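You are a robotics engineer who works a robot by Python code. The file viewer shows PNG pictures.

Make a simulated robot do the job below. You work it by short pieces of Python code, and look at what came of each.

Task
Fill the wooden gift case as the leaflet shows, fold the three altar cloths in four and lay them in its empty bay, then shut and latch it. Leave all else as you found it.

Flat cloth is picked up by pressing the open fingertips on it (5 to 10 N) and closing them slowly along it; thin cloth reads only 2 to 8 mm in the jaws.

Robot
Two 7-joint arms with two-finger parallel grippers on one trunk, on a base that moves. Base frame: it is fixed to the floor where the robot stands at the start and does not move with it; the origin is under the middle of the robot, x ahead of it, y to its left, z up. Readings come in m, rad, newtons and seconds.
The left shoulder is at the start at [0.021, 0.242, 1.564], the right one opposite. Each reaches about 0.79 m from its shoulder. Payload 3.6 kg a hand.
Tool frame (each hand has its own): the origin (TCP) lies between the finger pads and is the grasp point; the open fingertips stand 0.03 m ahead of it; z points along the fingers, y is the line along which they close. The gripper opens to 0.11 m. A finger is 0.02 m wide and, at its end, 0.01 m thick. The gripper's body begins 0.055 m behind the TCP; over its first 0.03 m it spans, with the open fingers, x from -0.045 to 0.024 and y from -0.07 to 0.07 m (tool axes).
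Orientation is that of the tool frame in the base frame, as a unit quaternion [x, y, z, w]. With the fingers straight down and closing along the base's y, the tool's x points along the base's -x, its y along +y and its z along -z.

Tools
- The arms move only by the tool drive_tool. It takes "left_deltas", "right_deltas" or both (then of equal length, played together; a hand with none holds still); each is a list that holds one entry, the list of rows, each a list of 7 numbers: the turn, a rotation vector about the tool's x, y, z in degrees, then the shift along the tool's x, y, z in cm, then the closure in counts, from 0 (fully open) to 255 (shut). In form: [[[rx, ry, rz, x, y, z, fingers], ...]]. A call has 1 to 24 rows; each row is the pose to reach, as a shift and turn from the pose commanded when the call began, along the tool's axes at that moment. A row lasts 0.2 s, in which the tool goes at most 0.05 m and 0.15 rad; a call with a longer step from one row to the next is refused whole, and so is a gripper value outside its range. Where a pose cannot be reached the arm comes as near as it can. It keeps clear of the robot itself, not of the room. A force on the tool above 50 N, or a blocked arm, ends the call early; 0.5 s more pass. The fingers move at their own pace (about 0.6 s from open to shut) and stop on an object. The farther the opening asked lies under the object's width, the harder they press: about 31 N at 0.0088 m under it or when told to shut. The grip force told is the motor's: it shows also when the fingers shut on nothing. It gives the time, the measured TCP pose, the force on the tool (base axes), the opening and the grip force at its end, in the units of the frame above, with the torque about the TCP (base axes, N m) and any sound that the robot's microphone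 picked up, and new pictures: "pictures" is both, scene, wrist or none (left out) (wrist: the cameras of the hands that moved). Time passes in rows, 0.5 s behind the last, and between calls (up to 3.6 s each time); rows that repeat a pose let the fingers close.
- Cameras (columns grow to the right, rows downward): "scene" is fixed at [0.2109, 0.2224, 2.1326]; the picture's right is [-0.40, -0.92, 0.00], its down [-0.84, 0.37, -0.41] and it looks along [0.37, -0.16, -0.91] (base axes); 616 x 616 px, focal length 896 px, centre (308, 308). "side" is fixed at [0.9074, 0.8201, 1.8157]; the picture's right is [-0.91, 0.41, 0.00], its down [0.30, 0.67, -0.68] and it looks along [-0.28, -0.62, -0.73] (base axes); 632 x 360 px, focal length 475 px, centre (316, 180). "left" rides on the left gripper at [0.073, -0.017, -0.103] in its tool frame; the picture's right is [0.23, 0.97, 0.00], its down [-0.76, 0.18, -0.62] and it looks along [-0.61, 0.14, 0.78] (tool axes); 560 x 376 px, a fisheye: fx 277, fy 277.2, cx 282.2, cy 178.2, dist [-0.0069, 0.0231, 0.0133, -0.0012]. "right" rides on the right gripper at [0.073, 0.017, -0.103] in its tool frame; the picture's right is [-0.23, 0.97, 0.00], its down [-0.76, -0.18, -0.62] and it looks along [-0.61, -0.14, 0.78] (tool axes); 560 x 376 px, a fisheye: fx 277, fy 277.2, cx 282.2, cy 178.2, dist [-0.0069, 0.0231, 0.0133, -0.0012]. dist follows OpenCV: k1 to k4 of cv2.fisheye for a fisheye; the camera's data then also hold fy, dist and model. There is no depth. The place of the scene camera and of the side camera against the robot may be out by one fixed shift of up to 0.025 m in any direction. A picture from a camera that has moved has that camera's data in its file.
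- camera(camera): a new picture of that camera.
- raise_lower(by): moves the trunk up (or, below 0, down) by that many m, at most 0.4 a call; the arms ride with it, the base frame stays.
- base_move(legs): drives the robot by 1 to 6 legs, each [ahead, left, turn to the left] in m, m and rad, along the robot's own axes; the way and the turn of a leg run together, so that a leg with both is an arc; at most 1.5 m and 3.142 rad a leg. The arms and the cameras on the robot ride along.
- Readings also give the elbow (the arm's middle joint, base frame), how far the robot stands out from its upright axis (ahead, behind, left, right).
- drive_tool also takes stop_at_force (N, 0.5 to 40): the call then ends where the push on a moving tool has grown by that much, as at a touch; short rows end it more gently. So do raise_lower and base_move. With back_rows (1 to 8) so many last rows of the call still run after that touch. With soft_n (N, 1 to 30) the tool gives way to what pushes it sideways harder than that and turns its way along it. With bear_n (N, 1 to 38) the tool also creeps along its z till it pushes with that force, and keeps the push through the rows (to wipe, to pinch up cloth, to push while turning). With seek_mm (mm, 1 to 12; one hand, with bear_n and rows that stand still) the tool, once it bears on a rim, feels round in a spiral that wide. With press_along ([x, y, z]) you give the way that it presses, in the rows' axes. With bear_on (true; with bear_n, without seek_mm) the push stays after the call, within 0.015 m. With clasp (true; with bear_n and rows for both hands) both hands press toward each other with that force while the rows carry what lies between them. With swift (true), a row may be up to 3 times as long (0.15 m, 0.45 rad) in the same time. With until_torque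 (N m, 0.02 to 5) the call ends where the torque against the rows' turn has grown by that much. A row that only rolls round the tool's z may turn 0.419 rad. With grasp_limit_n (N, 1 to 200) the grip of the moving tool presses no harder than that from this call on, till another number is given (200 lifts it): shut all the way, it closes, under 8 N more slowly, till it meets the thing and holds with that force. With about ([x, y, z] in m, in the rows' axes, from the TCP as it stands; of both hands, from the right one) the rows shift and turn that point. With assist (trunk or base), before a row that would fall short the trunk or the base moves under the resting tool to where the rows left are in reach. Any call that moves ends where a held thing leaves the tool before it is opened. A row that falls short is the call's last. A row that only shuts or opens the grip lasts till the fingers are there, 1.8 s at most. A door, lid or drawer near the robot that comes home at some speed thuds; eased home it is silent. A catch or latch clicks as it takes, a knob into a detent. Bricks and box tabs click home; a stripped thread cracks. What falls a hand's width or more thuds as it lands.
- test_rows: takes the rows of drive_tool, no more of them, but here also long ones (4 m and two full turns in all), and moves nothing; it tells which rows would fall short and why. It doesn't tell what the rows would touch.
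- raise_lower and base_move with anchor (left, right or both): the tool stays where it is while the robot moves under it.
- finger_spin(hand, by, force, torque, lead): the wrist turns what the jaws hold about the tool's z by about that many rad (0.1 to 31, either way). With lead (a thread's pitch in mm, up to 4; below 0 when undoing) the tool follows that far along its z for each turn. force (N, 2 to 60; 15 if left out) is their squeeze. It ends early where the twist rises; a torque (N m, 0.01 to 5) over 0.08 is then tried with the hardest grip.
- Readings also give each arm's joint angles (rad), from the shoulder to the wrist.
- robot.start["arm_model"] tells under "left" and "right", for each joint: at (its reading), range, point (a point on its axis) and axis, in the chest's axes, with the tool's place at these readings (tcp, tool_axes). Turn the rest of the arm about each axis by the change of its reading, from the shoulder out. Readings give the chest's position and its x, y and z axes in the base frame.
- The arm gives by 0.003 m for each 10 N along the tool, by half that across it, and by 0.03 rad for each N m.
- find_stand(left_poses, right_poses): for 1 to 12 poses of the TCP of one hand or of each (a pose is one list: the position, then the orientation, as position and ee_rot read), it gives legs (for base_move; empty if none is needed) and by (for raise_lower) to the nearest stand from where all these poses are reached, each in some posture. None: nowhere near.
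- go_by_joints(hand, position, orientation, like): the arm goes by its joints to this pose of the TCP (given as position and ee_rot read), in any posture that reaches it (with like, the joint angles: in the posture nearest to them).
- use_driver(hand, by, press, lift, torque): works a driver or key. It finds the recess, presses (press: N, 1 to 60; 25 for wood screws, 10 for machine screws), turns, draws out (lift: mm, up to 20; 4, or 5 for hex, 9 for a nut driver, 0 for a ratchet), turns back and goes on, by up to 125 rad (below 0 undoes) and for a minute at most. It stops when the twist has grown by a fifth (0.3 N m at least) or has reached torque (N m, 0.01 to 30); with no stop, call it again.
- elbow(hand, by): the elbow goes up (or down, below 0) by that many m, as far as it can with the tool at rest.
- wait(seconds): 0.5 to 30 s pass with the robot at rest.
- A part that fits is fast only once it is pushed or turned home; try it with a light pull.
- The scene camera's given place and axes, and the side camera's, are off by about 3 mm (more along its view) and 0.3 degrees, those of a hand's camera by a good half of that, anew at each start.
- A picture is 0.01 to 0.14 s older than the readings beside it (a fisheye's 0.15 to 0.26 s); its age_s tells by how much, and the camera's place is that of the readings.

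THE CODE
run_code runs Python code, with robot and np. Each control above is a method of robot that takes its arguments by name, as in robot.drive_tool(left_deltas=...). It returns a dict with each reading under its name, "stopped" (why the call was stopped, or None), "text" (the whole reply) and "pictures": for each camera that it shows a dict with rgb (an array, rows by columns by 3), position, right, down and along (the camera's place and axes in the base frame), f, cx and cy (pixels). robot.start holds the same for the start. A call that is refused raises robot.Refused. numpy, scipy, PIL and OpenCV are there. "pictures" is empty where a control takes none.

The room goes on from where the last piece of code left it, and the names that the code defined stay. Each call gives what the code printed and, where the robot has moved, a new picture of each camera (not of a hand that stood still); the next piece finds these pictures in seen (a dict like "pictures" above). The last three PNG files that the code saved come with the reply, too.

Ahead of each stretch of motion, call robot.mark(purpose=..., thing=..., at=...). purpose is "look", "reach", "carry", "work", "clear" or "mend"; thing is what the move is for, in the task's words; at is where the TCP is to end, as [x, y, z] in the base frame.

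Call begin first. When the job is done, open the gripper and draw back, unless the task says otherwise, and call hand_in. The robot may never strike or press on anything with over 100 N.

Request:
begin()

```text
The code runs in /workdir/runs/start0.
clock: 0.0
left_position: [0.2845, 0.0073, 1.0267]
left_ee_rot: [0.0, 1.0, 0.004, -0.003]
left_force: [0.0, 0.0, 0.0]
left_wrist_torque: [0.0, 0.0, 0.0]
left_grip_width: 0.11
left_finger_force: 0.0
left_joint angles: [0.126, -0.052, -0.777, 1.403, 0.641, -1.864, 1.367]
left_elbow: [0.0801, 0.2049, 1.2579]
right_position: [0.2694, -0.3134, 1.0715]
right_ee_rot: [0.0, 1.0, -0.001, 0.002]
right_force: [0.0, 0.0, 0.0]
right_wrist_torque: [0.0, 0.0, 0.0]
right_grip_width: 0.11
right_finger_force: 0.2
right_joint angles: [-0.185, -0.056, 0.278, 1.899, 2.421, 2.1, 2.142]
right_elbow: [-0.0101, -0.2321, 1.2519]
trunk travel left (down, up): [-0.677, 0.086]
robot x, y, heading: [-0.0017, 0.0003, 0.004]
stands out: [0.34, 0.28, 0.3, 0.38]
chest position: [0.0012, -0.0001, 1.5637]
chest axes: [[1.0, 0.0, -0.002], [0.0, 1.0, 0.0001], [0.002, -0.0001, 1.0]]
at 0 s; pictures: scene, right, left, side
```

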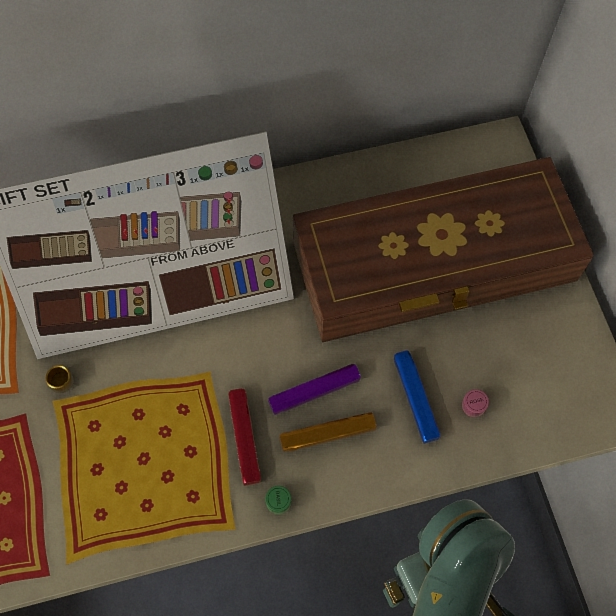

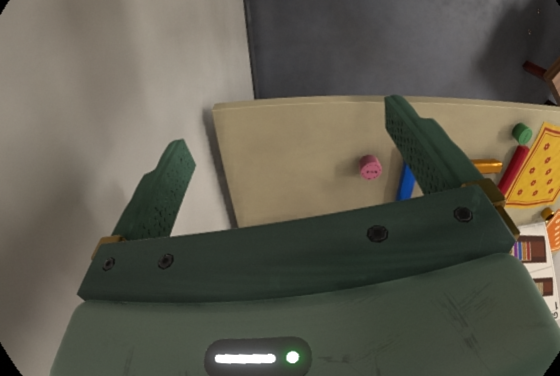

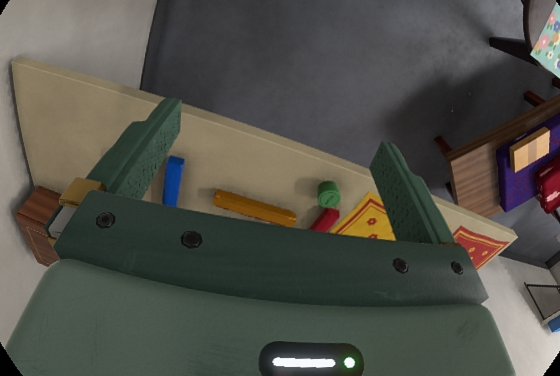

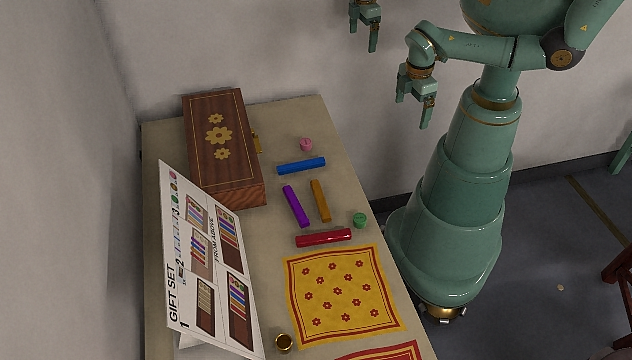

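```python
from PIL import Image
import cv2, json
print(robot.start.keys())
for k,v in robot.start.items():
    if k not in ('pictures',): print(k, v if k!='text' else '')
P=robot.start['pictures']
for k,v in P.items():
    print(k,{a:(b if a!='rgb' else b.shape) for a,b in v.items()})
def crop(pic,box,s,name):
    im=Image.fromarray(pic['rgb']).crop(box)
    im=im.resize((int(im.width*s),int(im.height*s)),Image.LANCZOS); im.save(name)
crop(P['scene'],(0,120,310,370),4,'a.png')
crop(P['side'],(140,80,400,360),4,'b.png')
crop(P['scene'],(280,130,616,470),3.5,'c.png')
```

```text
dict_keys(['stopped', 'text', 'clock', 'left_position', 'left_ee_rot', 'left_force', 'left_wrist_torque', 'left_grip_width', 'left_finger_force', 'left_joint angles', 'left_elbow', 'right_position', 'right_ee_rot', 'right_force', 'right_wrist_torque', 'right_grip_width', 'right_finger_force', 'right_joint angles', 'right_elbow', 'trunk travel left (down, up)', 'robot x, y, heading', 'stands out', 'chest position', 'chest axes', 'pictures', 'arm_model'])
stopped None
text 
clock 0.0
left_position [0.2845, 0.0073, 1.0267]
left_ee_rot [0.0, 1.0, 0.004, -0.003]
left_force [0.0, 0.0, 0.0]
left_wrist_torque [0.0, 0.0, 0.0]
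left_grip_width 0.11
left_finger_force 0.0
left_joint angles [0.126, -0.052, -0.777, 1.403, 0.641, -1.864, 1.367]
left_elbow [0.0801, 0.2049, 1.2579]
right_position [0.2694, -0.3134, 1.0715]
right_ee_rot [0.0, 1.0, -0.001, 0.002]
right_force [0.0, 0.0, 0.0]
right_wrist_torque [0.0, 0.0, 0.0]
right_grip_width 0.11
right_finger_force 0.2
right_joint angles [-0.185, -0.056, 0.278, 1.899, 2.421, 2.1, 2.142]
right_elbow [-0.0101, -0.2321, 1.2519]
trunk travel left (down, up) [-0.677, 0.086]
robot x, y, heading [-0.0017, 0.0003, 0.004]
stands out [0.34, 0.28, 0.3, 0.38]
chest position [0.0012, -0.0001, 1.5637]
chest axes [[1.0, 0.0, -0.002], [0.0, 1.0, 0.0001], [0.002, -0.0001, 1.0]]
arm_model {'left': {'at': [0.12514, -0.05219, -0.7758, 1.4029, 0.63984, -1.86436, 1.36607], 'range': [[-1.15192, 2.96706], [-0.40143, 2.56563], [-2.56563, 2.56563], [0.03491, 2.51327], [-2.86234, 2.86234], [-2.86234, 2.86234], [-3.00197, 3.00197]], 'point': [[0.0197, 0.1738, 0.0002], [0.0197, 0.2419, 0.0002], [0.0314, 0.237, -0.0925], [0.0792, 0.2051, -0.3052], [0.1452, 0.1427, -0.3382], [0.2852, 0.0059, -0.3464], [0.285, 0.0064, -0.4014]], 'axis': [[0.0, -1.0, 0.0001], [0.9921, 0.0, 0.1251], [-0.1249, 0.0523, 0.9908], [-0.6995, -0.7129, -0.0505], [-0.7146, 0.6982, 0.0418], [-0.8462, -0.1798, 0.5016], [0.0036, -0.0087, 1.0]], 'slides': [False, False, False, False, False, False, False], 'tcp': [0.2845, 0.0076, -0.5363], 'tool_axes': [[-1.0, 0.0007, 0.0036], [0.0007, 1.0, 0.0087], [-0.0036, 0.0087, -1.0]]}, 'right': {'at': [-0.18448, -0.05585, 0.27698, 1.89892, 2.42147, 2.10015, 2.14222], 'range': [[-1.15192, 2.96706], [-0.40143, 2.56563], [-2.56563, 2.56563], [0.03491, 2.51327], [-2.86234, 2.86234], [-2.86234, 2.86234], [-3.00197, 3.00197]], 'point': [[0.0197, -0.1735, 0.0003], [0.0197, -0.2416, 0.0003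], [0.0026, -0.2363, -0.0916], [-0.0099, -0.2321, -0.3115], [0.0816, -0.2586, -0.328], [0.2679, -0.3128, -0.3015], [0.2683, -0.3129, -0.3565]], 'axis': [[0.0, -1.0, 0.0001], [-0.9831, 0.0, 0.1833], [-0.183, 0.0558, -0.9815], [-0.2786, -0.9604, -0.0026], [0.9515, -0.2764, 0.1353], [0.7319, 0.4668, -0.4964], [0.0065, -0.0021, -1.0]], 'slides': [False, False, False, False, False, False, False], 'tcp': [0.2692, -0.3132, -0.4915], 'tool_axes': [[-1.0, 0.0007, -0.0065], [0.0007, 1.0, -0.0021], [0.0065, -0.0021, -1.0]]}}
scene {'position': array([0.2109, 0.2224, 2.1326]), 'right': array([-0.4033, -0.9151,  0.    ]), 'down': array([-0.8358,  0.3684, -0.4071]), 'along': array([ 0.3725, -0.1642, -0.9134]), 'f': 896.1, 'cx': 308.0, 'cy': 308.0, 'age_s': 0.068, 'rgb': (616, 616, 3)}
right {'position': array([ 0.1974, -0.2967,  1.173 ]), 'right': array([ 0.2277,  0.9737, -0.0013]), 'down': array([ 0.7594, -0.1767,  0.6262]), 'along': array([ 0.6095, -0.1436, -0.7797]), 'f': 277.0, 'cx': 282.2, 'cy': 178.2, 'fy': 277.2, 'dist': array([-0.0069,  0.0231,  0.0133, -0.0012]), 'model': 'fisheye', 'age_s': 0.197, 'rgb': (376, 560, 3)}
left {'position': array([ 0.2132, -0.011 ,  1.1293]), 'right': array([-0.2268,  0.9739,  0.0097]), 'down': array([0.7657, 0.1721, 0.6196]), 'along': array([ 0.6018,  0.148 , -0.7848]), 'f': 277.0, 'cx': 282.2, 'cy': 178.2, 'fy': 277.2, 'dist': array([-0.0069,  0.0231,  0.0133, -0.0012]), 'model': 'fisheye', 'age_s': 0.17, 'rgb': (376, 560, 3)}
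side {'position': array([0.9074, 0.8201, 1.8157]), 'right': array([-0.9137,  0.4063,  0.    ]), 'down': array([ 0.2977,  0.6696, -0.6805]), 'along': array([-0.2765, -0.6218, -0.7328]), 'f': 474.7, 'cx': 316.0, 'cy': 180.0, 'age_s': 0.092, 'rgb': (360, 632, 3)}
at 0 s; pictures: a.png, b.png, c.png
```

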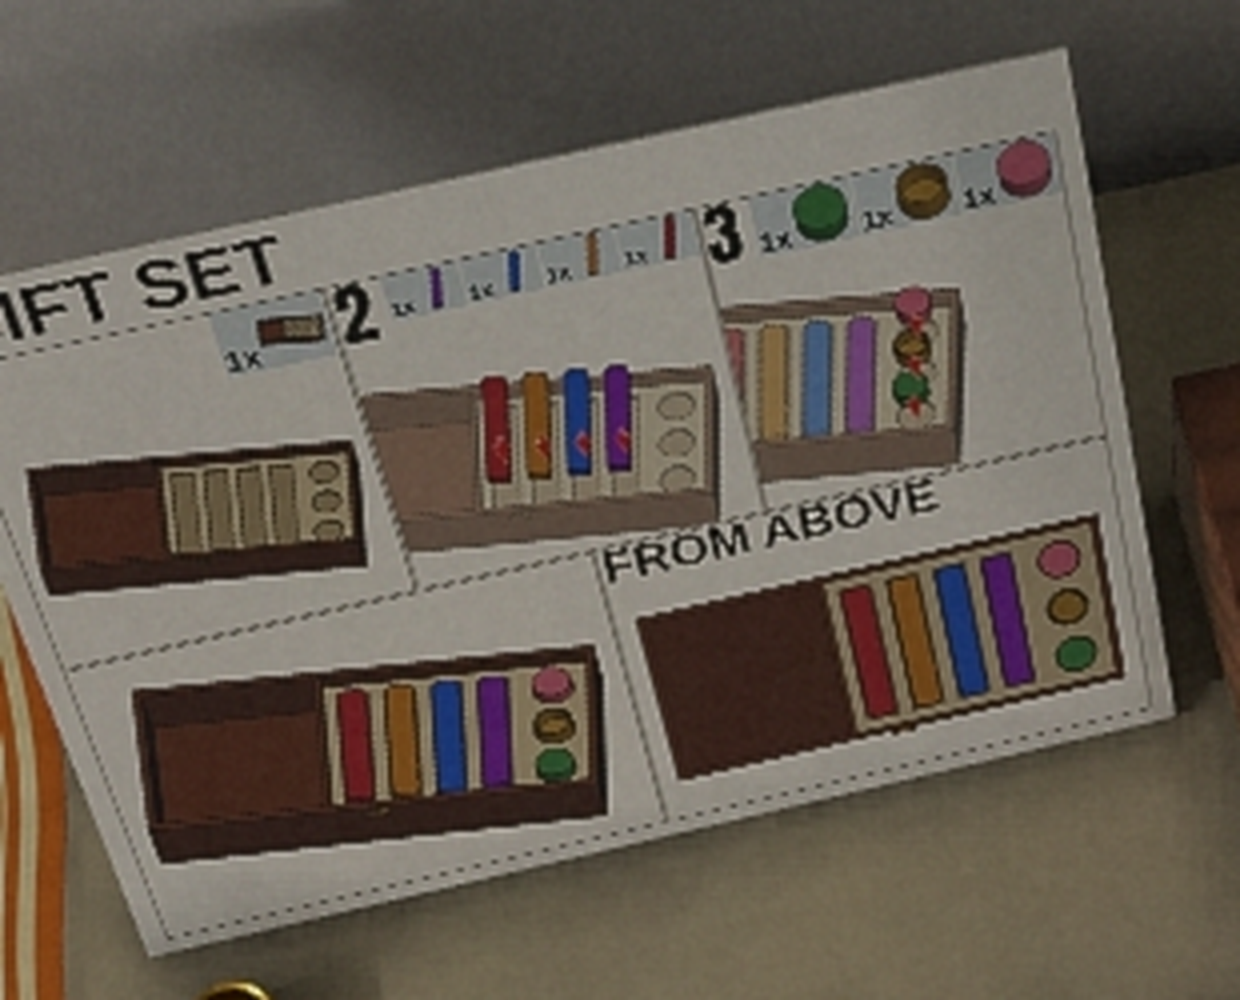

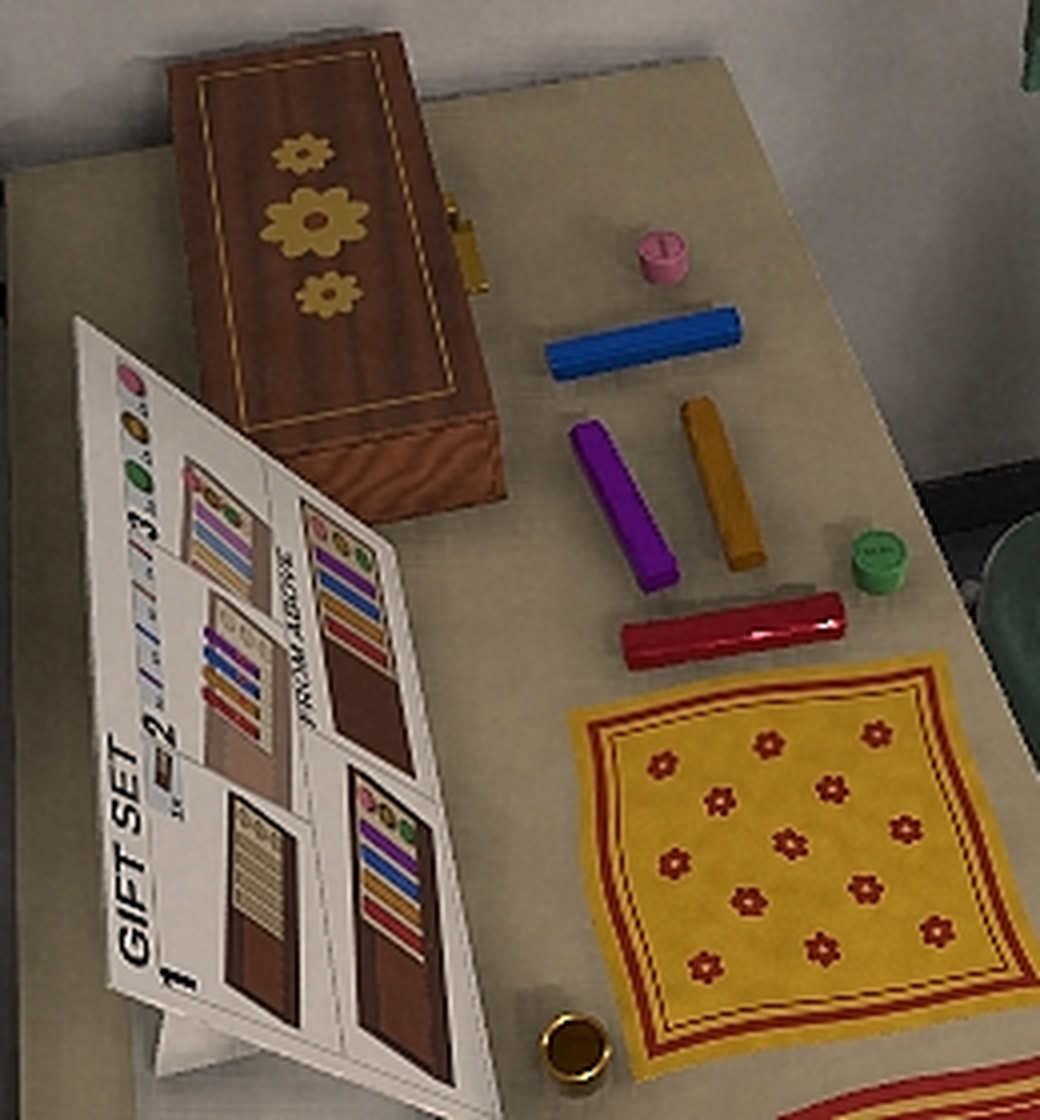

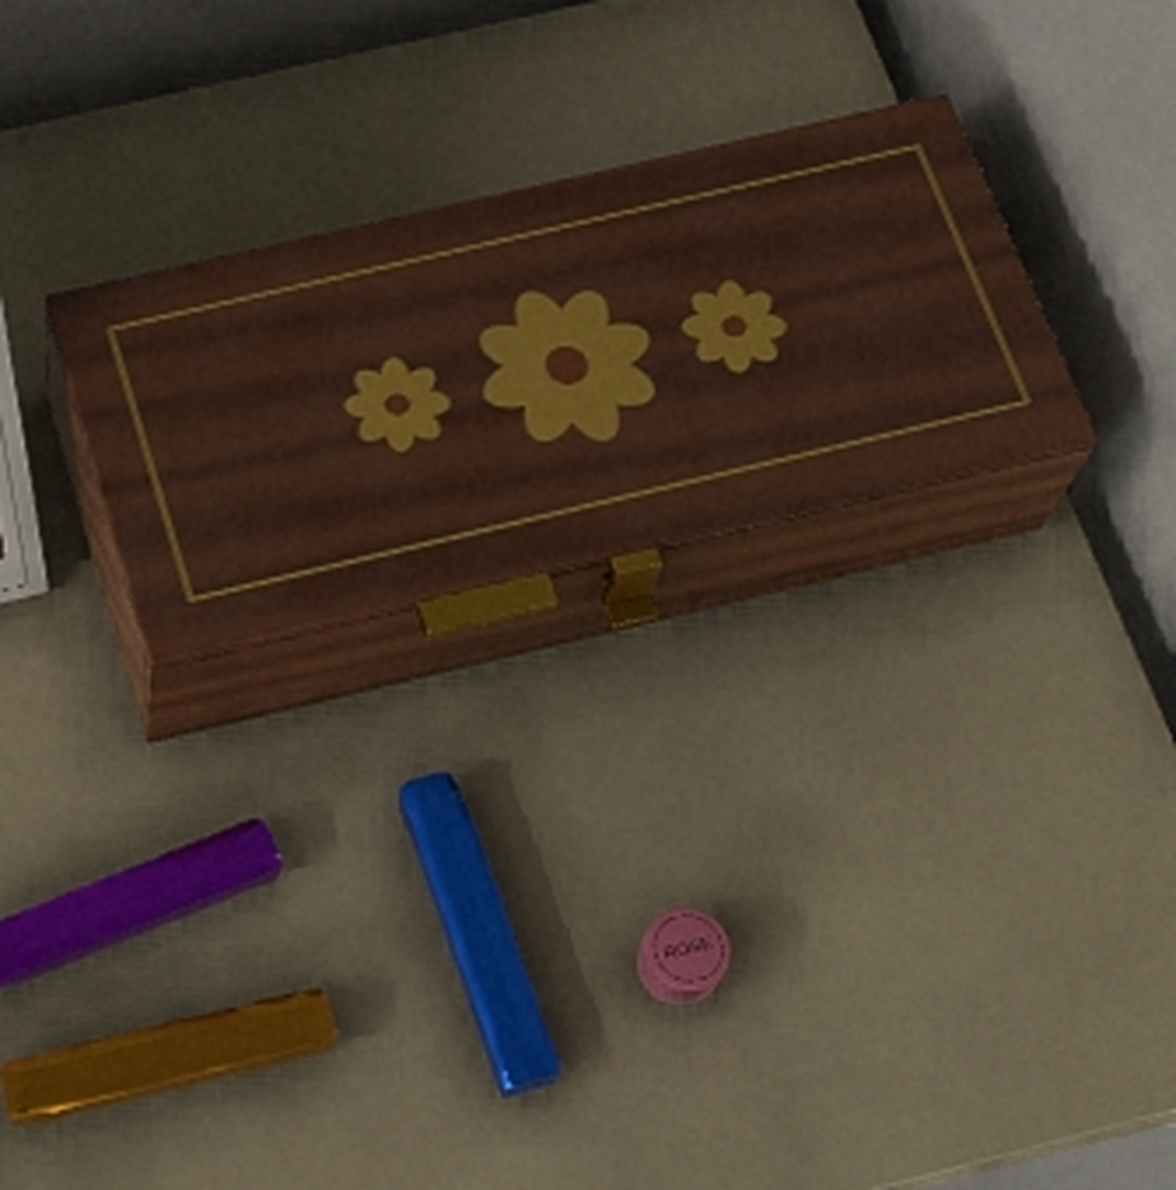

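```python
from scipy.spatial.transform import Rotation as R
def ray(pic,u,v):
    if pic.get('model')=='fisheye':
        K=np.array([[pic['f'],0,pic['cx']],[0,pic['fy'],pic['cy']],[0,0,1]])
        x,y=cv2.fisheye.undistortPoints(np.array([[[u,v]]],float),K,np.array(pic['dist'],float))[0,0]
    else:
        x=(u-pic['cx'])/pic['f']; y=(v-pic['cy'])/pic['f']
    d=np.array(pic['along'])+x*np.array(pic['right'])+y*np.array(pic['down'])
    return np.array(pic['position'],float),d/np.linalg.norm(d)
def proj(pic,p):
    q=np.array(p,float)-pic['position']
    c=np.array([q@pic['right'],q@pic['down'],q@pic['along']])
    if pic.get('model')=='fisheye':
        r=np.hypot(c[0],c[1]); th=np.arctan2(r,c[2]); k=pic['dist']
        td=th*(1+k[0]*th**2+k[1]*th**4+k[2]*th**6+k[3]*th**8)
        return np.array([pic['cx']+pic['f']*td*c[0]/max(r,1e-9),pic['cy']+pic['fy']*td*c[1]/max(r,1e-9)])
    return np.array([pic['cx']+pic['f']*c[0]/c[2],pic['cy']+pic['f']*c[1]/c[2]])
def onz(pic,u,v,z):
    o,d=ray(pic,u,v); return o+d*(z-o[2])/d[2]
def tri(*obs):
    A=np.zeros((3,3));b=np.zeros(3);rs=[]
    for pic,u,v in obs:
        o,d=ray(pic,u,v);M=np.eye(3)-np.outer(d,d);A+=M;b+=M@o;rs.append((o,d))
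    p=np.linalg.solve(A,b)
    return p.round(4),[round(float(np.linalg.norm(np.cross(p-o,d))),4) for o,d in rs]
np.set_printoptions(precision=4,suppress=True)
S=P['scene'];D=P['side']
c=lambda x,y:(S,280+x/3.5,130+y/3.5)
b=lambda x,y:(D,140+x/4,80+y/4)
print('flower big',tri(c(567,366),b(316,221)))
print('flower l',tri(c(397,404),b(329,295)))
print('flower r',tri(c(734,326),b(303,154)))
print('lid FL',tri(c(150,662),b(495,413)))
print('lid FR',tri(c(1097,438),b(401,32)))
print('lid BR',tri(c(947,96),b(167,69)))
print('bot FL',tri(c(148,741),b(507,496)))
print('rose',tri(c(688,950),b(663,246)))
print('green',tri((S,279,498),b(879,550)))
print('brass',tri((S,58,376),b(576,1047)))
print('cloth c',tri((S,143,458.5),b(790,843)))
print('cloth',tri((S,183,409.5),b(662,765)))
print('cloth',tri((S,100,514),b(937,931)))
print('table BR',tri((S,519,116),(D,141,123)))
print('tab', tri(c(426,636),b(488,291)), tri(c(556,606),b(474,222)))
def gridcrop(pic,box,s,name,step=10):
    from PIL import ImageDraw
    im=Image.fromarray(pic['rgb']).crop(box)
    im=im.resize((int(im.width*s),int(im.height*s)),Image.BICUBIC)
    d=ImageDraw.Draw(im)
    for u in range(-(-box[0]//step)*step,box[2],step):
        d.line([((u-box[0])*s,0),((u-box[0])*s,8)],fill='white'); d.text(((u-box[0])*s+2,8),str(u),fill='white')
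    for v in range(-(-box[1]//step)*step,box[3],step):
        d.line([(0,(v-box[1])*s),(8,(v-box[1])*s)],fill='white'); d.text((10,(v-box[1])*s-4),str(v),fill='white')
    im.save(name)
gridcrop(S,(390,270,490,330),12,'a.png')
gridcrop(D,(230,110,290,170),16,'b.png')
gridcrop(P['left'],(0,40,560,290),2.5,'c.png',50)
```

```text
flower big (array([ 0.7458, -0.2431,  0.8919]), [0.002, 0.002])
flower l (array([ 0.7592, -0.1647,  0.8916]), [0.0022, 0.0022])
flower r (array([ 0.7336, -0.3216,  0.8913]), [0.0023, 0.0023])
lid FL (array([ 0.6902, -0.0128,  0.8898]), [0.0019, 0.0019])
lid FR (array([ 0.6185, -0.4427,  0.889 ]), [0.0031, 0.0031])
lid BR (array([ 0.8033, -0.4736,  0.8873]), [0.0028, 0.0028])
bot FL (array([ 0.6885, -0.0126,  0.8036]), [0.0015, 0.0015])
rose (array([ 0.4967, -0.1847,  0.8231]), [0.0015, 0.0015])
green (array([0.4829, 0.1492, 0.824 ]), [0.001, 0.001])
brass (array([0.7922, 0.3879, 0.828 ]), [0.0015, 0.0015])
cloth c (array([0.6255, 0.3122, 0.8034]), [0.0003, 0.0003])
cloth (array([0.674 , 0.23  , 0.8014]), [0.0006, 0.0006])
cloth (array([0.5725, 0.398 , 0.8031]), [0.0002, 0.0002])
table BR (array([ 0.9476, -0.518 ,  0.7954]), [0.0024, 0.0024])
tab (array([ 0.6544, -0.1281,  0.8864]), [0.0019, 0.0019]) (array([ 0.6418, -0.1837,  0.8999]), [0.0006, 0.0006])
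at 0 s; pictures: a.png, b.png, c.png
```

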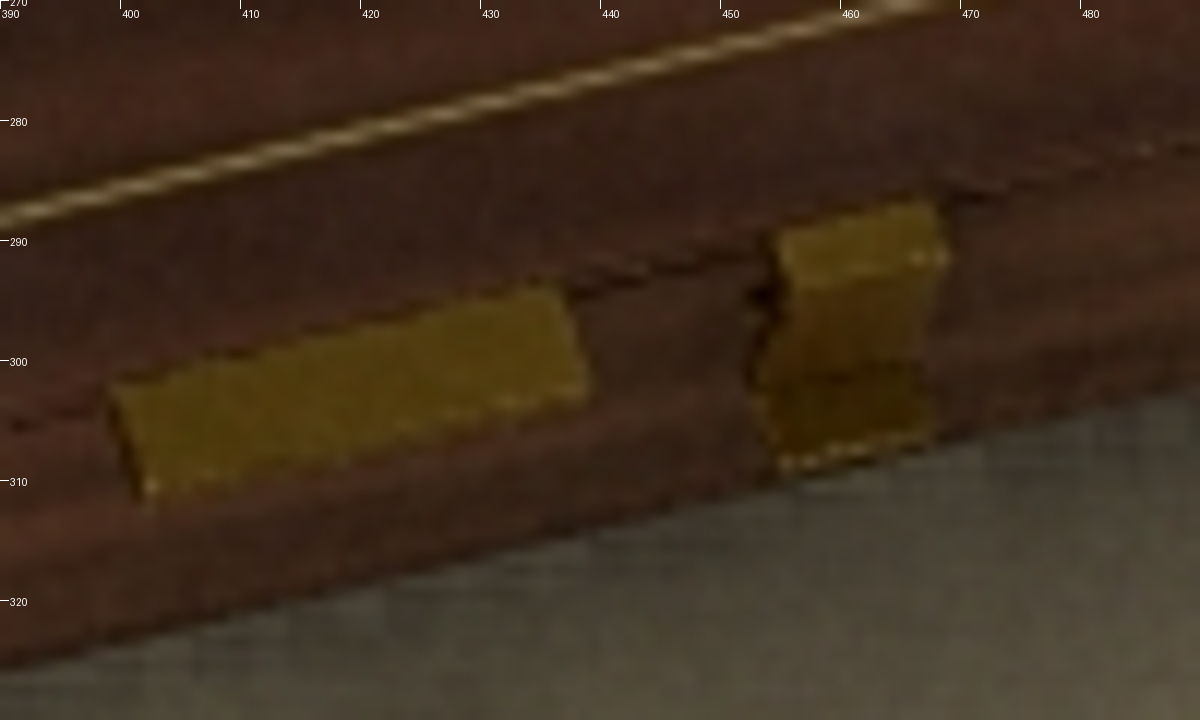

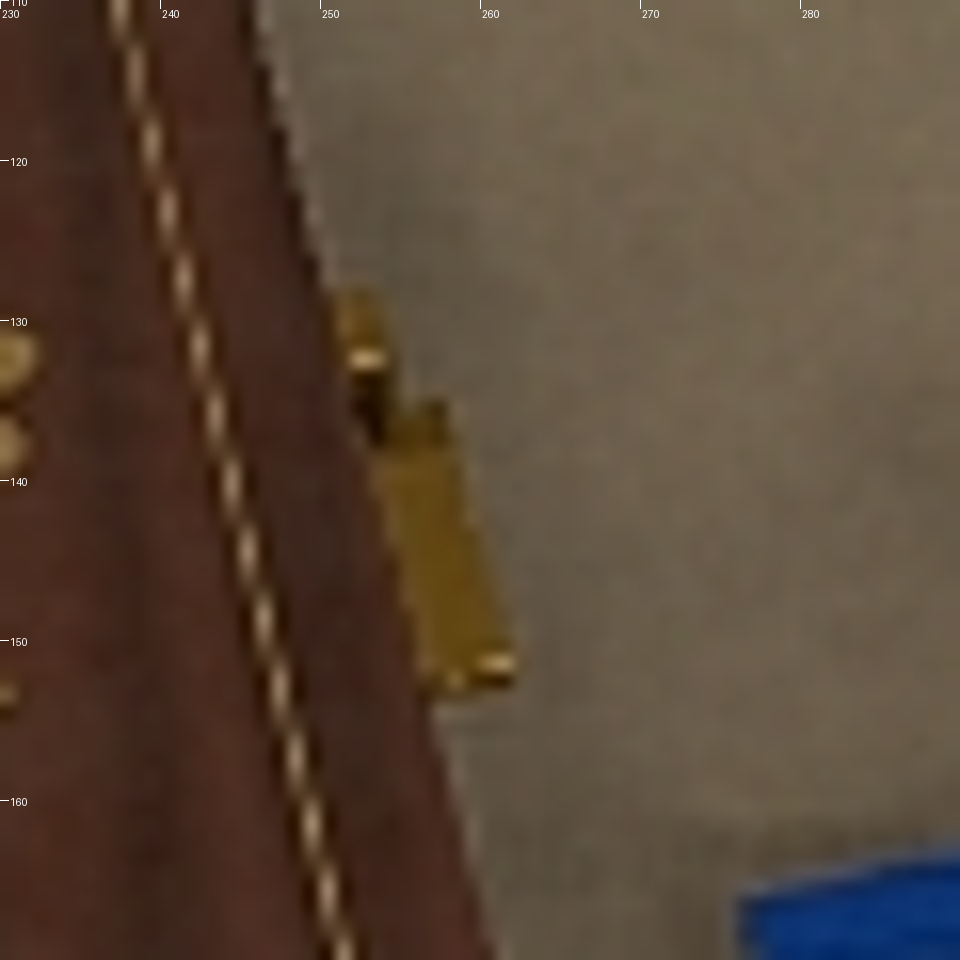

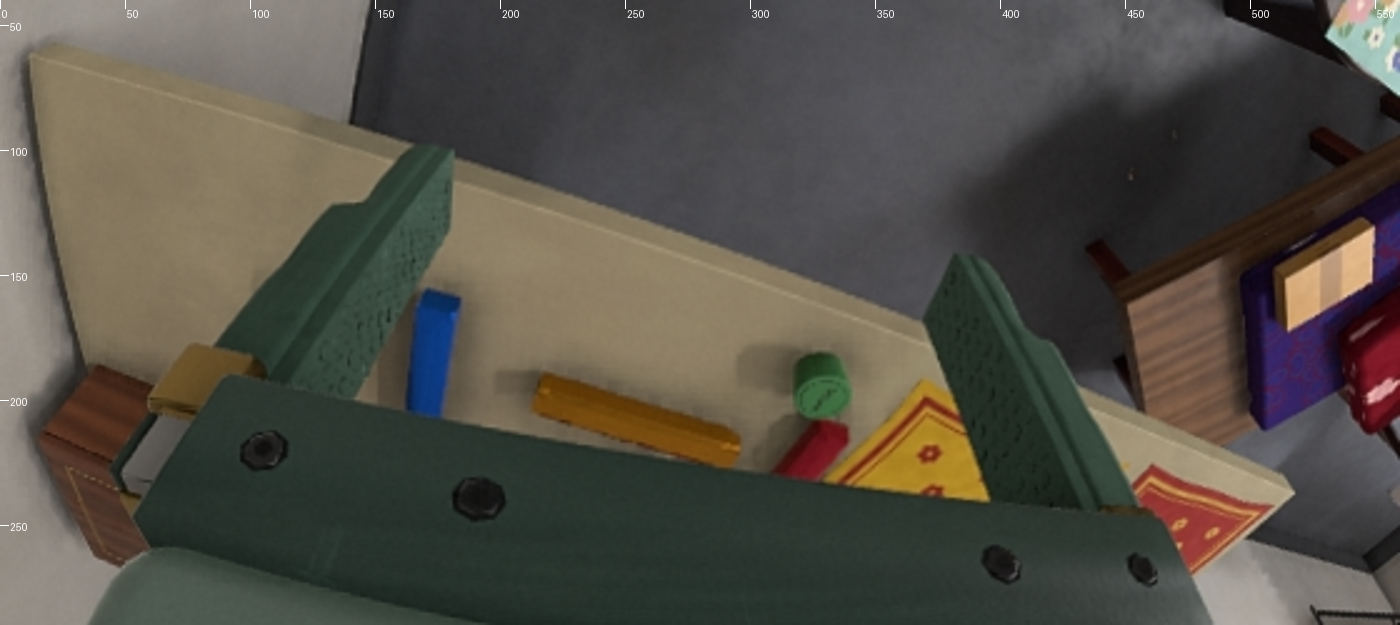

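```python
L0=P['left'];R0=P['right']
gridcrop(R0,(340,90,560,290),5,'a.png',20)
gridcrop(L0,(150,140,420,260),5,'b.png',20)
def topview(pic,x0,x1,y0,y1,z,res=0.001,shift=np.zeros(3),name=None,grid=0.05):
    xs=np.arange(x1,x0,-res);ys=np.arange(y1,y0,-res)
    X,Y=np.meshgrid(xs,ys,indexing='ij')
    q=np.stack([X,Y,np.full_like(X,z)],-1)-(pic['position']+shift)
    cx=q@pic['right'];cy=q@pic['down'];cz=q@pic['along']
    if pic.get('model')=='fisheye':
        r=np.hypot(cx,cy);th=np.arctan2(r,cz);k=pic['dist']
        td=th*(1+k[0]*th**2+k[1]*th**4+k[2]*th**6+k[3]*th**8)
        U=pic['cx']+pic['f']*td*cx/r;V=pic['cy']+pic['fy']*td*cy/r
    else:
        U=pic['cx']+pic['f']*cx/cz;V=pic['cy']+pic['f']*cy/cz
    im=cv2.remap(pic['rgb'],(U-0.5).astype('float32'),(V-0.5).astype('float32'),cv2.INTER_CUBIC)
    from PIL import ImageDraw
    I=Image.fromarray(im);d=ImageDraw.Draw(I,'RGBA')
    if grid:
        for x in np.arange(np.ceil(x0/grid)*grid,x1,grid):
            d.line([(0,(x1-x)/res),(I.width,(x1-x)/res)],fill=(255,255,255,60));d.text((2,(x1-x)/res),'%.2f'%x,fill='white')
        for y in np.arange(np.ceil(y0/grid)*grid,y1,grid):
            d.line([((y1-y)/res,0),((y1-y)/res,I.height)],fill=(255,255,255,60));d.text(((y1-y)/res+2,2),'%.2f'%y,fill='white')
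    if name:I.save(name)
    return I
topview(S,0.25,1.2,-0.6,0.85,0.80,name='c.png')
```

```text
at 0 s; pictures: a.png, b.png, c.png
```

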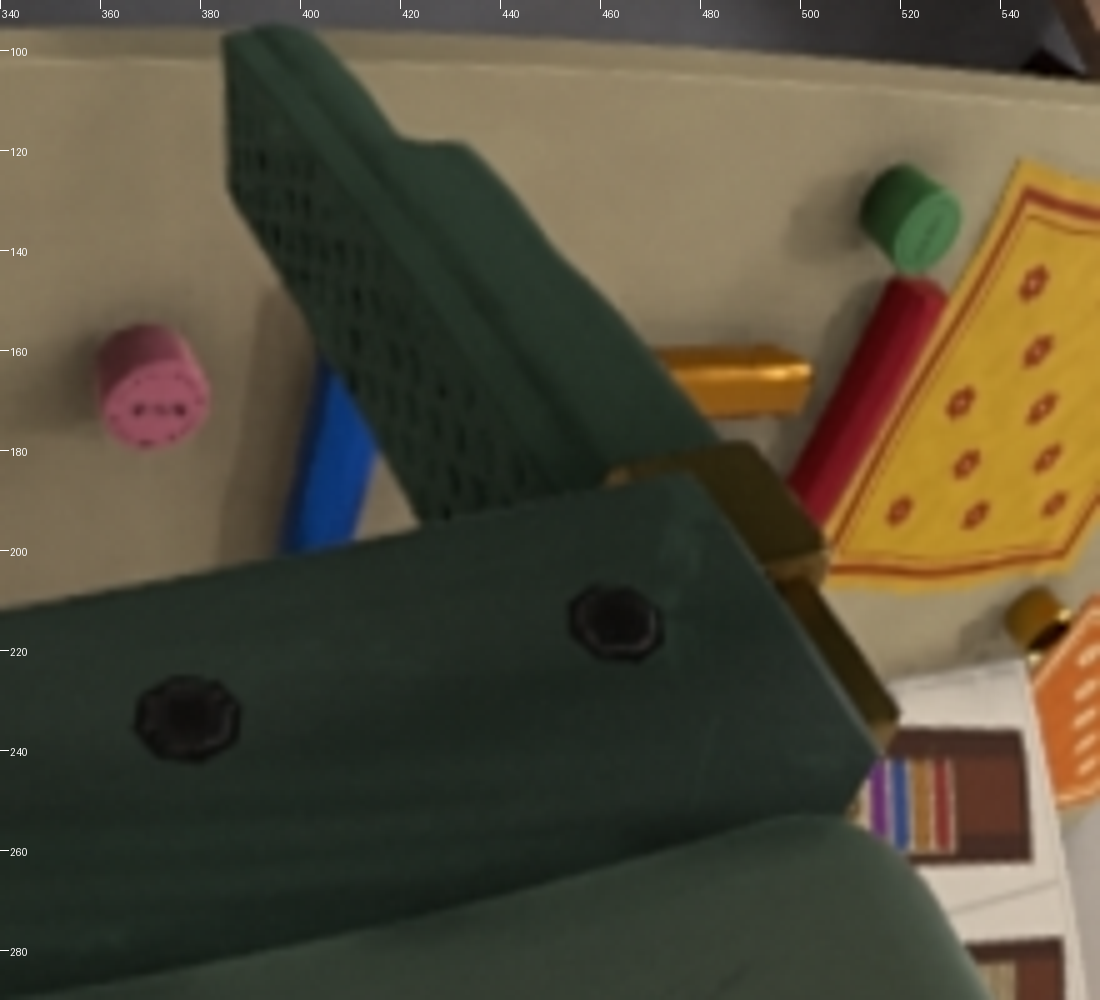

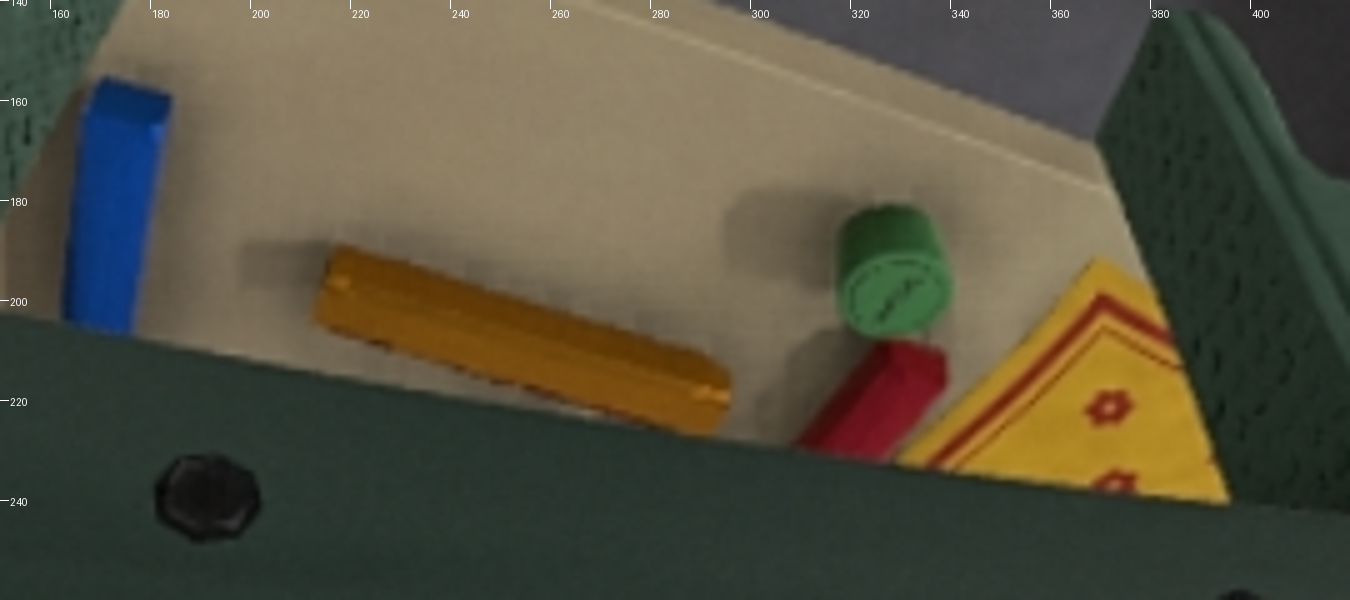

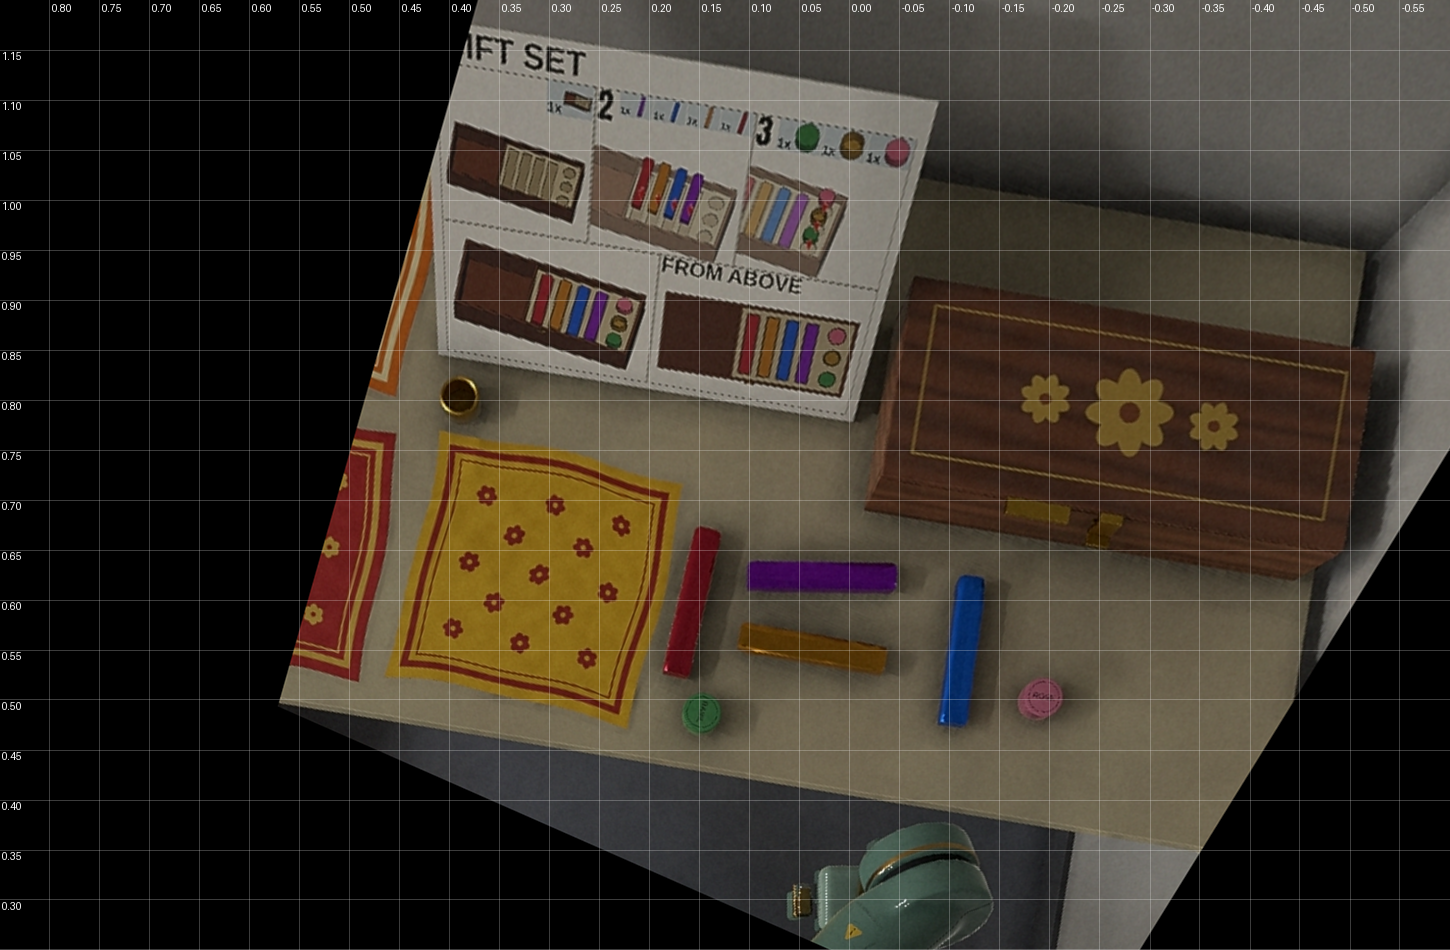

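```python
from scipy.optimize import least_squares
ra=lambda x,y:(R0,340+x/5,90+y/5)
lb=lambda x,y:(L0,150+x/5,140+y/5)
pts=[ [c(688,950),b(663,246),ra(156,406)],
 [(S,279,498),b(879,550),ra(929,232),lb(897,296)],
 [(S,193.5,496),b(877,734),ra(1033,284),lb(1109,408)],
 [(S,183,409.5),b(662,765),ra(900,511)],
 [(S,143,458.5),b(790,843),ra(1042,408)],
 [(S,235,529),b(946,652),ra(1021,159),lb(1097,257)],
]
def res(x):
    s=x[:3];out=[]
    for i,obs in enumerate(pts):
        p=x[3+3*i:6+3*i]
        for pic,u,v in obs:
            o,d=ray(pic,u,v)
            if pic is S or pic is D:o=o+s
            out+=list(np.cross(p-o,d))
    return out
x0=np.r_[np.zeros(3),np.concatenate([tri(*o[:2])[0] for o in pts])]
r=least_squares(res,x0);print(r.x[:3]);print(r.x[3:].reshape(-1,3));print(np.abs(r.fun).max())
for o in pts:
    print(tri(*o[:2]), tri(*o[2:]) if len(o)>3 else '')
```

```text
[ 0.0122 -0.0158 -0.024 ]
[[ 0.5098 -0.205   0.7955]
 [ 0.4942  0.1346  0.8001]
 [ 0.5535  0.2485  0.7768]
 [ 0.6871  0.2133  0.7772]
 [ 0.6382  0.2956  0.7778]
 [ 0.4831  0.2103  0.7757]]
0.003052125275042089
(array([ 0.4967, -0.1847,  0.8231]), [0.0015, 0.0015]) 
(array([0.4829, 0.1492, 0.824 ]), [0.001, 0.001]) (array([0.4964, 0.1385, 0.7962]), [0.0014, 0.0014])
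(array([0.5419, 0.2631, 0.8004]), [0.001, 0.001]) (array([0.5611, 0.2587, 0.7679]), [0.0016, 0.0016])
(array([0.674 , 0.23  , 0.8014]), [0.0006, 0.0006]) 
(array([0.6255, 0.3122, 0.8034]), [0.0003, 0.0003]) 
(array([0.4719, 0.225 , 0.7995]), [0.0014, 0.0014]) (array([0.4865, 0.2168, 0.7696]), [0.0019, 0.0019])
at 0 s; pictures: none, as the robot has not moved
```

```python
SH=np.array([0.011,-0.014,-0.021])
def fix(pic):
    q=dict(pic);q['position']=np.array(pic['position'])+SH;return q
S1=fix(S);D1=fix(D)
TH=np.radians(-9.47)
U=np.array([np.cos(TH),np.sin(TH),0]);V=np.array([-np.sin(TH),np.cos(TH),0]);Z=np.array([0,0,1.])
B=np.stack([U,V,Z],1)
def tf(p): return B.T@np.array(p,float)     # base -> table frame
def bf(p): return B@np.array(p,float)
gridcrop(S,(500,430,616,616),5,'a.png',20)
print('wall floor',tf(onz(S1,533,476,0)),tf(onz(S1,570,612,0)),tf(onz(S1,541,472,0.08)))
print('table edge',tf(onz(S1,615,448,0.779)),tf(onz(S1,0,609,0.779)),tf(onz(S1,519,116,0.779)),tf(onz(S1,615,342,0.779)))
print('table corners L cam',tf(onz(L0,12,61,0.779)),tf(onz(L0,517,236,0.779)),tf(onz(R0,214,108,0.779)))
print('red cloth', tf(onz(L0,460,226,0.779)),tf(onz(L0,509,242,0.779)))
print('wall corner',tri((S1,560,15),(D1,100,20)))
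AM=robot.start['arm_model']
def fk(hand,q,chest=np.zeros(3),Rc=np.eye(3),allp=False):
    m=AM[hand];Rr=np.eye(3);t=np.zeros(3);ps=[]
    for i in range(7):
        a=np.array(m['axis'][i]);a=a/np.linalg.norm(a);p=np.array(m['point'][i])
        ps.append(chest+Rc@(Rr@p+t))
        Ri=R.from_rotvec(a*(q[i]-m['at'][i])).as_matrix()
        t=t+Rr@(p-Ri@p);Rr=Rr@Ri
    T=np.array(m['tool_axes']).T
    o=(chest+Rc@(Rr@np.array(m['tcp'])+t),Rc@Rr@T)
    return o+(np.array(ps),) if allp else o
for h in('left','right'):
    p,Rm,ps=fk(h,robot.start[h+'_joint angles'],np.array(robot.start['chest position']),np.array(robot.start['chest axes']).T,True)
    print(p,R.from_matrix(Rm).as_quat());print(ps)
    print(fk(h,[0,0,0,0,0,0,0],allp=True))
crop(D,(300,0,632,360),3,'b.png')
```

```text
wall floor [ 0.5397 -0.4015  0.    ] [ 0.2286 -0.3752  0.    ] [ 0.5304 -0.3981  0.08  ]
table edge [ 0.4185 -0.2999  0.779 ] [0.4157 0.6332 0.779 ] [ 1.0328 -0.3664  0.779 ] [ 0.5808 -0.3663  0.779 ]
table corners L cam [ 0.4074 -0.3694  0.779 ] [0.4084 0.8242 0.779 ] [ 0.4113 -0.379   0.779 ]
red cloth [0.4415 0.5622 0.779 ] [0.4365 0.8172 0.779 ]
wall corner (array([ 0.942 , -0.5096,  1.1211]), [0.0391, 0.0391])
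[0.2847 0.0072 1.027 ] [ 0.0004  1.      0.004  -0.0027]
[[0.0209 0.1737 1.5639]
 [0.0209 0.2418 1.5639]
 [0.0325 0.2369 1.4712]
 [0.08   0.2051 1.2584]
 [0.1459 0.1426 1.2253]
 [0.2858 0.0056 1.2169]
 [0.2855 0.0061 1.1619]]
(array([ 0.0198,  0.2417, -0.7897]), array([[-1.    ,  0.0002,  0.0002],
       [ 0.0002,  1.    , -0.0002],
       [-0.0002, -0.0002, -1.    ]]), array([[ 0.0197,  0.1738,  0.0002],
       [ 0.0197,  0.2419,  0.0002],
       [ 0.0197,  0.2419, -0.0934],
       [ 0.049 ,  0.2418, -0.3117],
       [ 0.0198,  0.2418, -0.4039],
       [ 0.0198,  0.2418, -0.5998],
       [ 0.0198,  0.2417, -0.6548]]))
[ 0.2691 -0.3136  1.0715] [ 0.0007  1.     -0.0013  0.002 ]
[[ 0.0209 -0.1736  1.5639]
 [ 0.0209 -0.2417  1.5639]
 [ 0.0036 -0.2364  1.4721]
 [-0.0095 -0.2322  1.2522]
 [ 0.0819 -0.2587  1.2355]
 [ 0.2682 -0.3131  1.2615]
 [ 0.2685 -0.3133  1.2065]]
(array([ 0.0199, -0.2416, -0.7897]), array([[-1.    ,  0.0001,  0.0003],
       [ 0.0001,  1.    , -0.    ],
       [-0.0003, -0.0001, -1.    ]]), array([[ 0.0197, -0.1735,  0.0003],
       [ 0.0197, -0.2416,  0.0003],
       [ 0.0197, -0.2415, -0.0933],
       [ 0.0489, -0.2416, -0.3117],
       [ 0.0197, -0.2416, -0.4038],
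       [ 0.0198, -0.2415, -0.5997],
       [ 0.0198, -0.2416, -0.6547]]))
at 0 s; pictures: a.png, b.png
```

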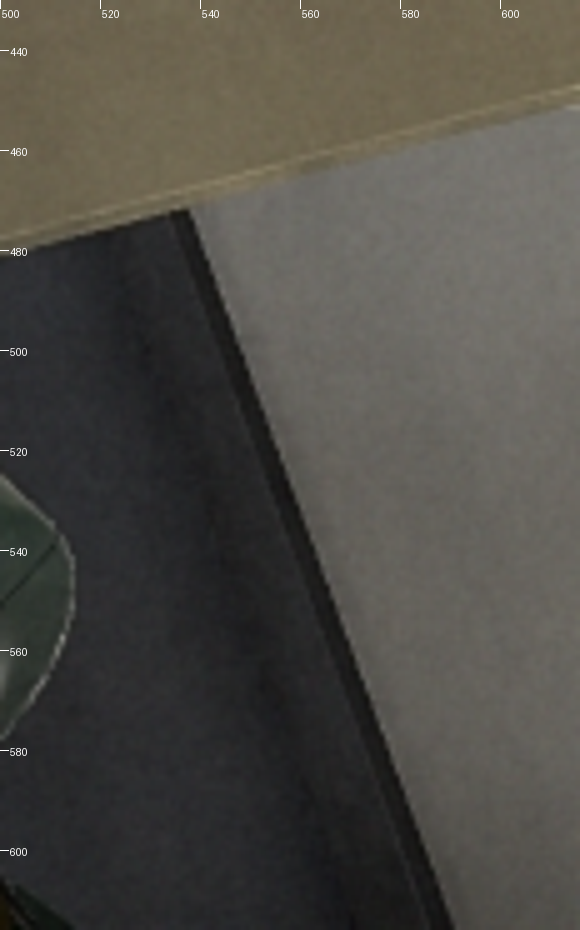

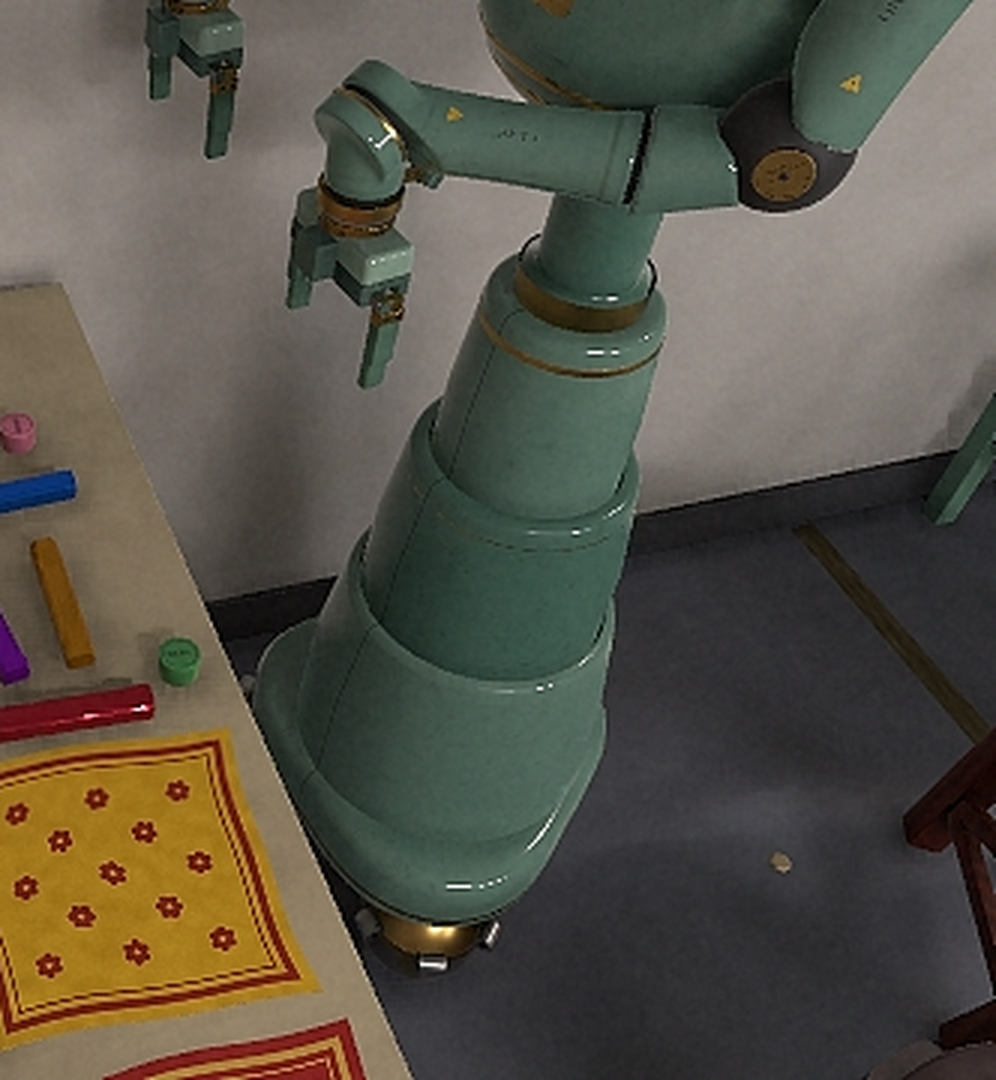

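```python
print('wall floor',tf(onz(S1,533,472,0)),tf(onz(S1,586,615,0)),tf(onz(S1,537.5,472,0.08)),tf(onz(S1,591,615,0.08)))
print('wall side', tf(onz(D1,515,187,0)),tf(onz(D1,612,165,0)))
print('chair leg',tf(onz(D1,606,278,0)),tf(onz(D1,618,345,0)),tf(onz(D1,612,172,0)))
print('left cam leg',tf(onz(L0,436,138,0)),tf(onz(L0,447,185,0)),tf(onz(L0,525,94,0)),tf(onz(L0,490,42,0)))
print('wheel',tf(onz(D1,444,320,0)))
print('base edge',tf(onz(S1,515,545,0.2)))
def topT(pic,u0,u1,v0,v1,z,res=0.001,name=None,grid=0.05):
    q=dict(pic)
    for k in('position','right','down','along'):q[k]=B.T@np.array(pic[k])
    return topview(q,u0,u1,v0,v1,z,res,name=name,grid=grid)
topT(D1,-0.8,1.1,-0.7,1.3,0.0,0.002,'a.png',0.2)
topT(L0,-0.3,1.5,-0.7,1.8,0.0,0.002,'b.png',0.2)
gridcrop(L0,(400,0,560,376),3,'c.png',20)
```

```text
wall floor [ 0.5488 -0.4048  0.    ] [ 0.2137 -0.4075  0.    ] [ 0.5324 -0.3903  0.08  ] [ 0.21   -0.3934  0.08  ]
wall side [-0.6125 -0.3666  0.    ] [-1.1945 -0.3786  0.    ]
chair leg [-0.7146  0.2077  0.    ] [-0.5645  0.478   0.    ] [-1.1604 -0.3342  0.    ]
left cam leg [0.4825 1.0173 0.    ] [0.7018 1.3263 0.    ] [-0.0134  1.3844  0.    ] [-0.0804  0.9639  0.    ]
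wheel [0.0478 0.2117 0.    ]
base edge [ 0.3779 -0.2536  0.2   ]
at 0 s; pictures: a.png, b.png, c.png
```

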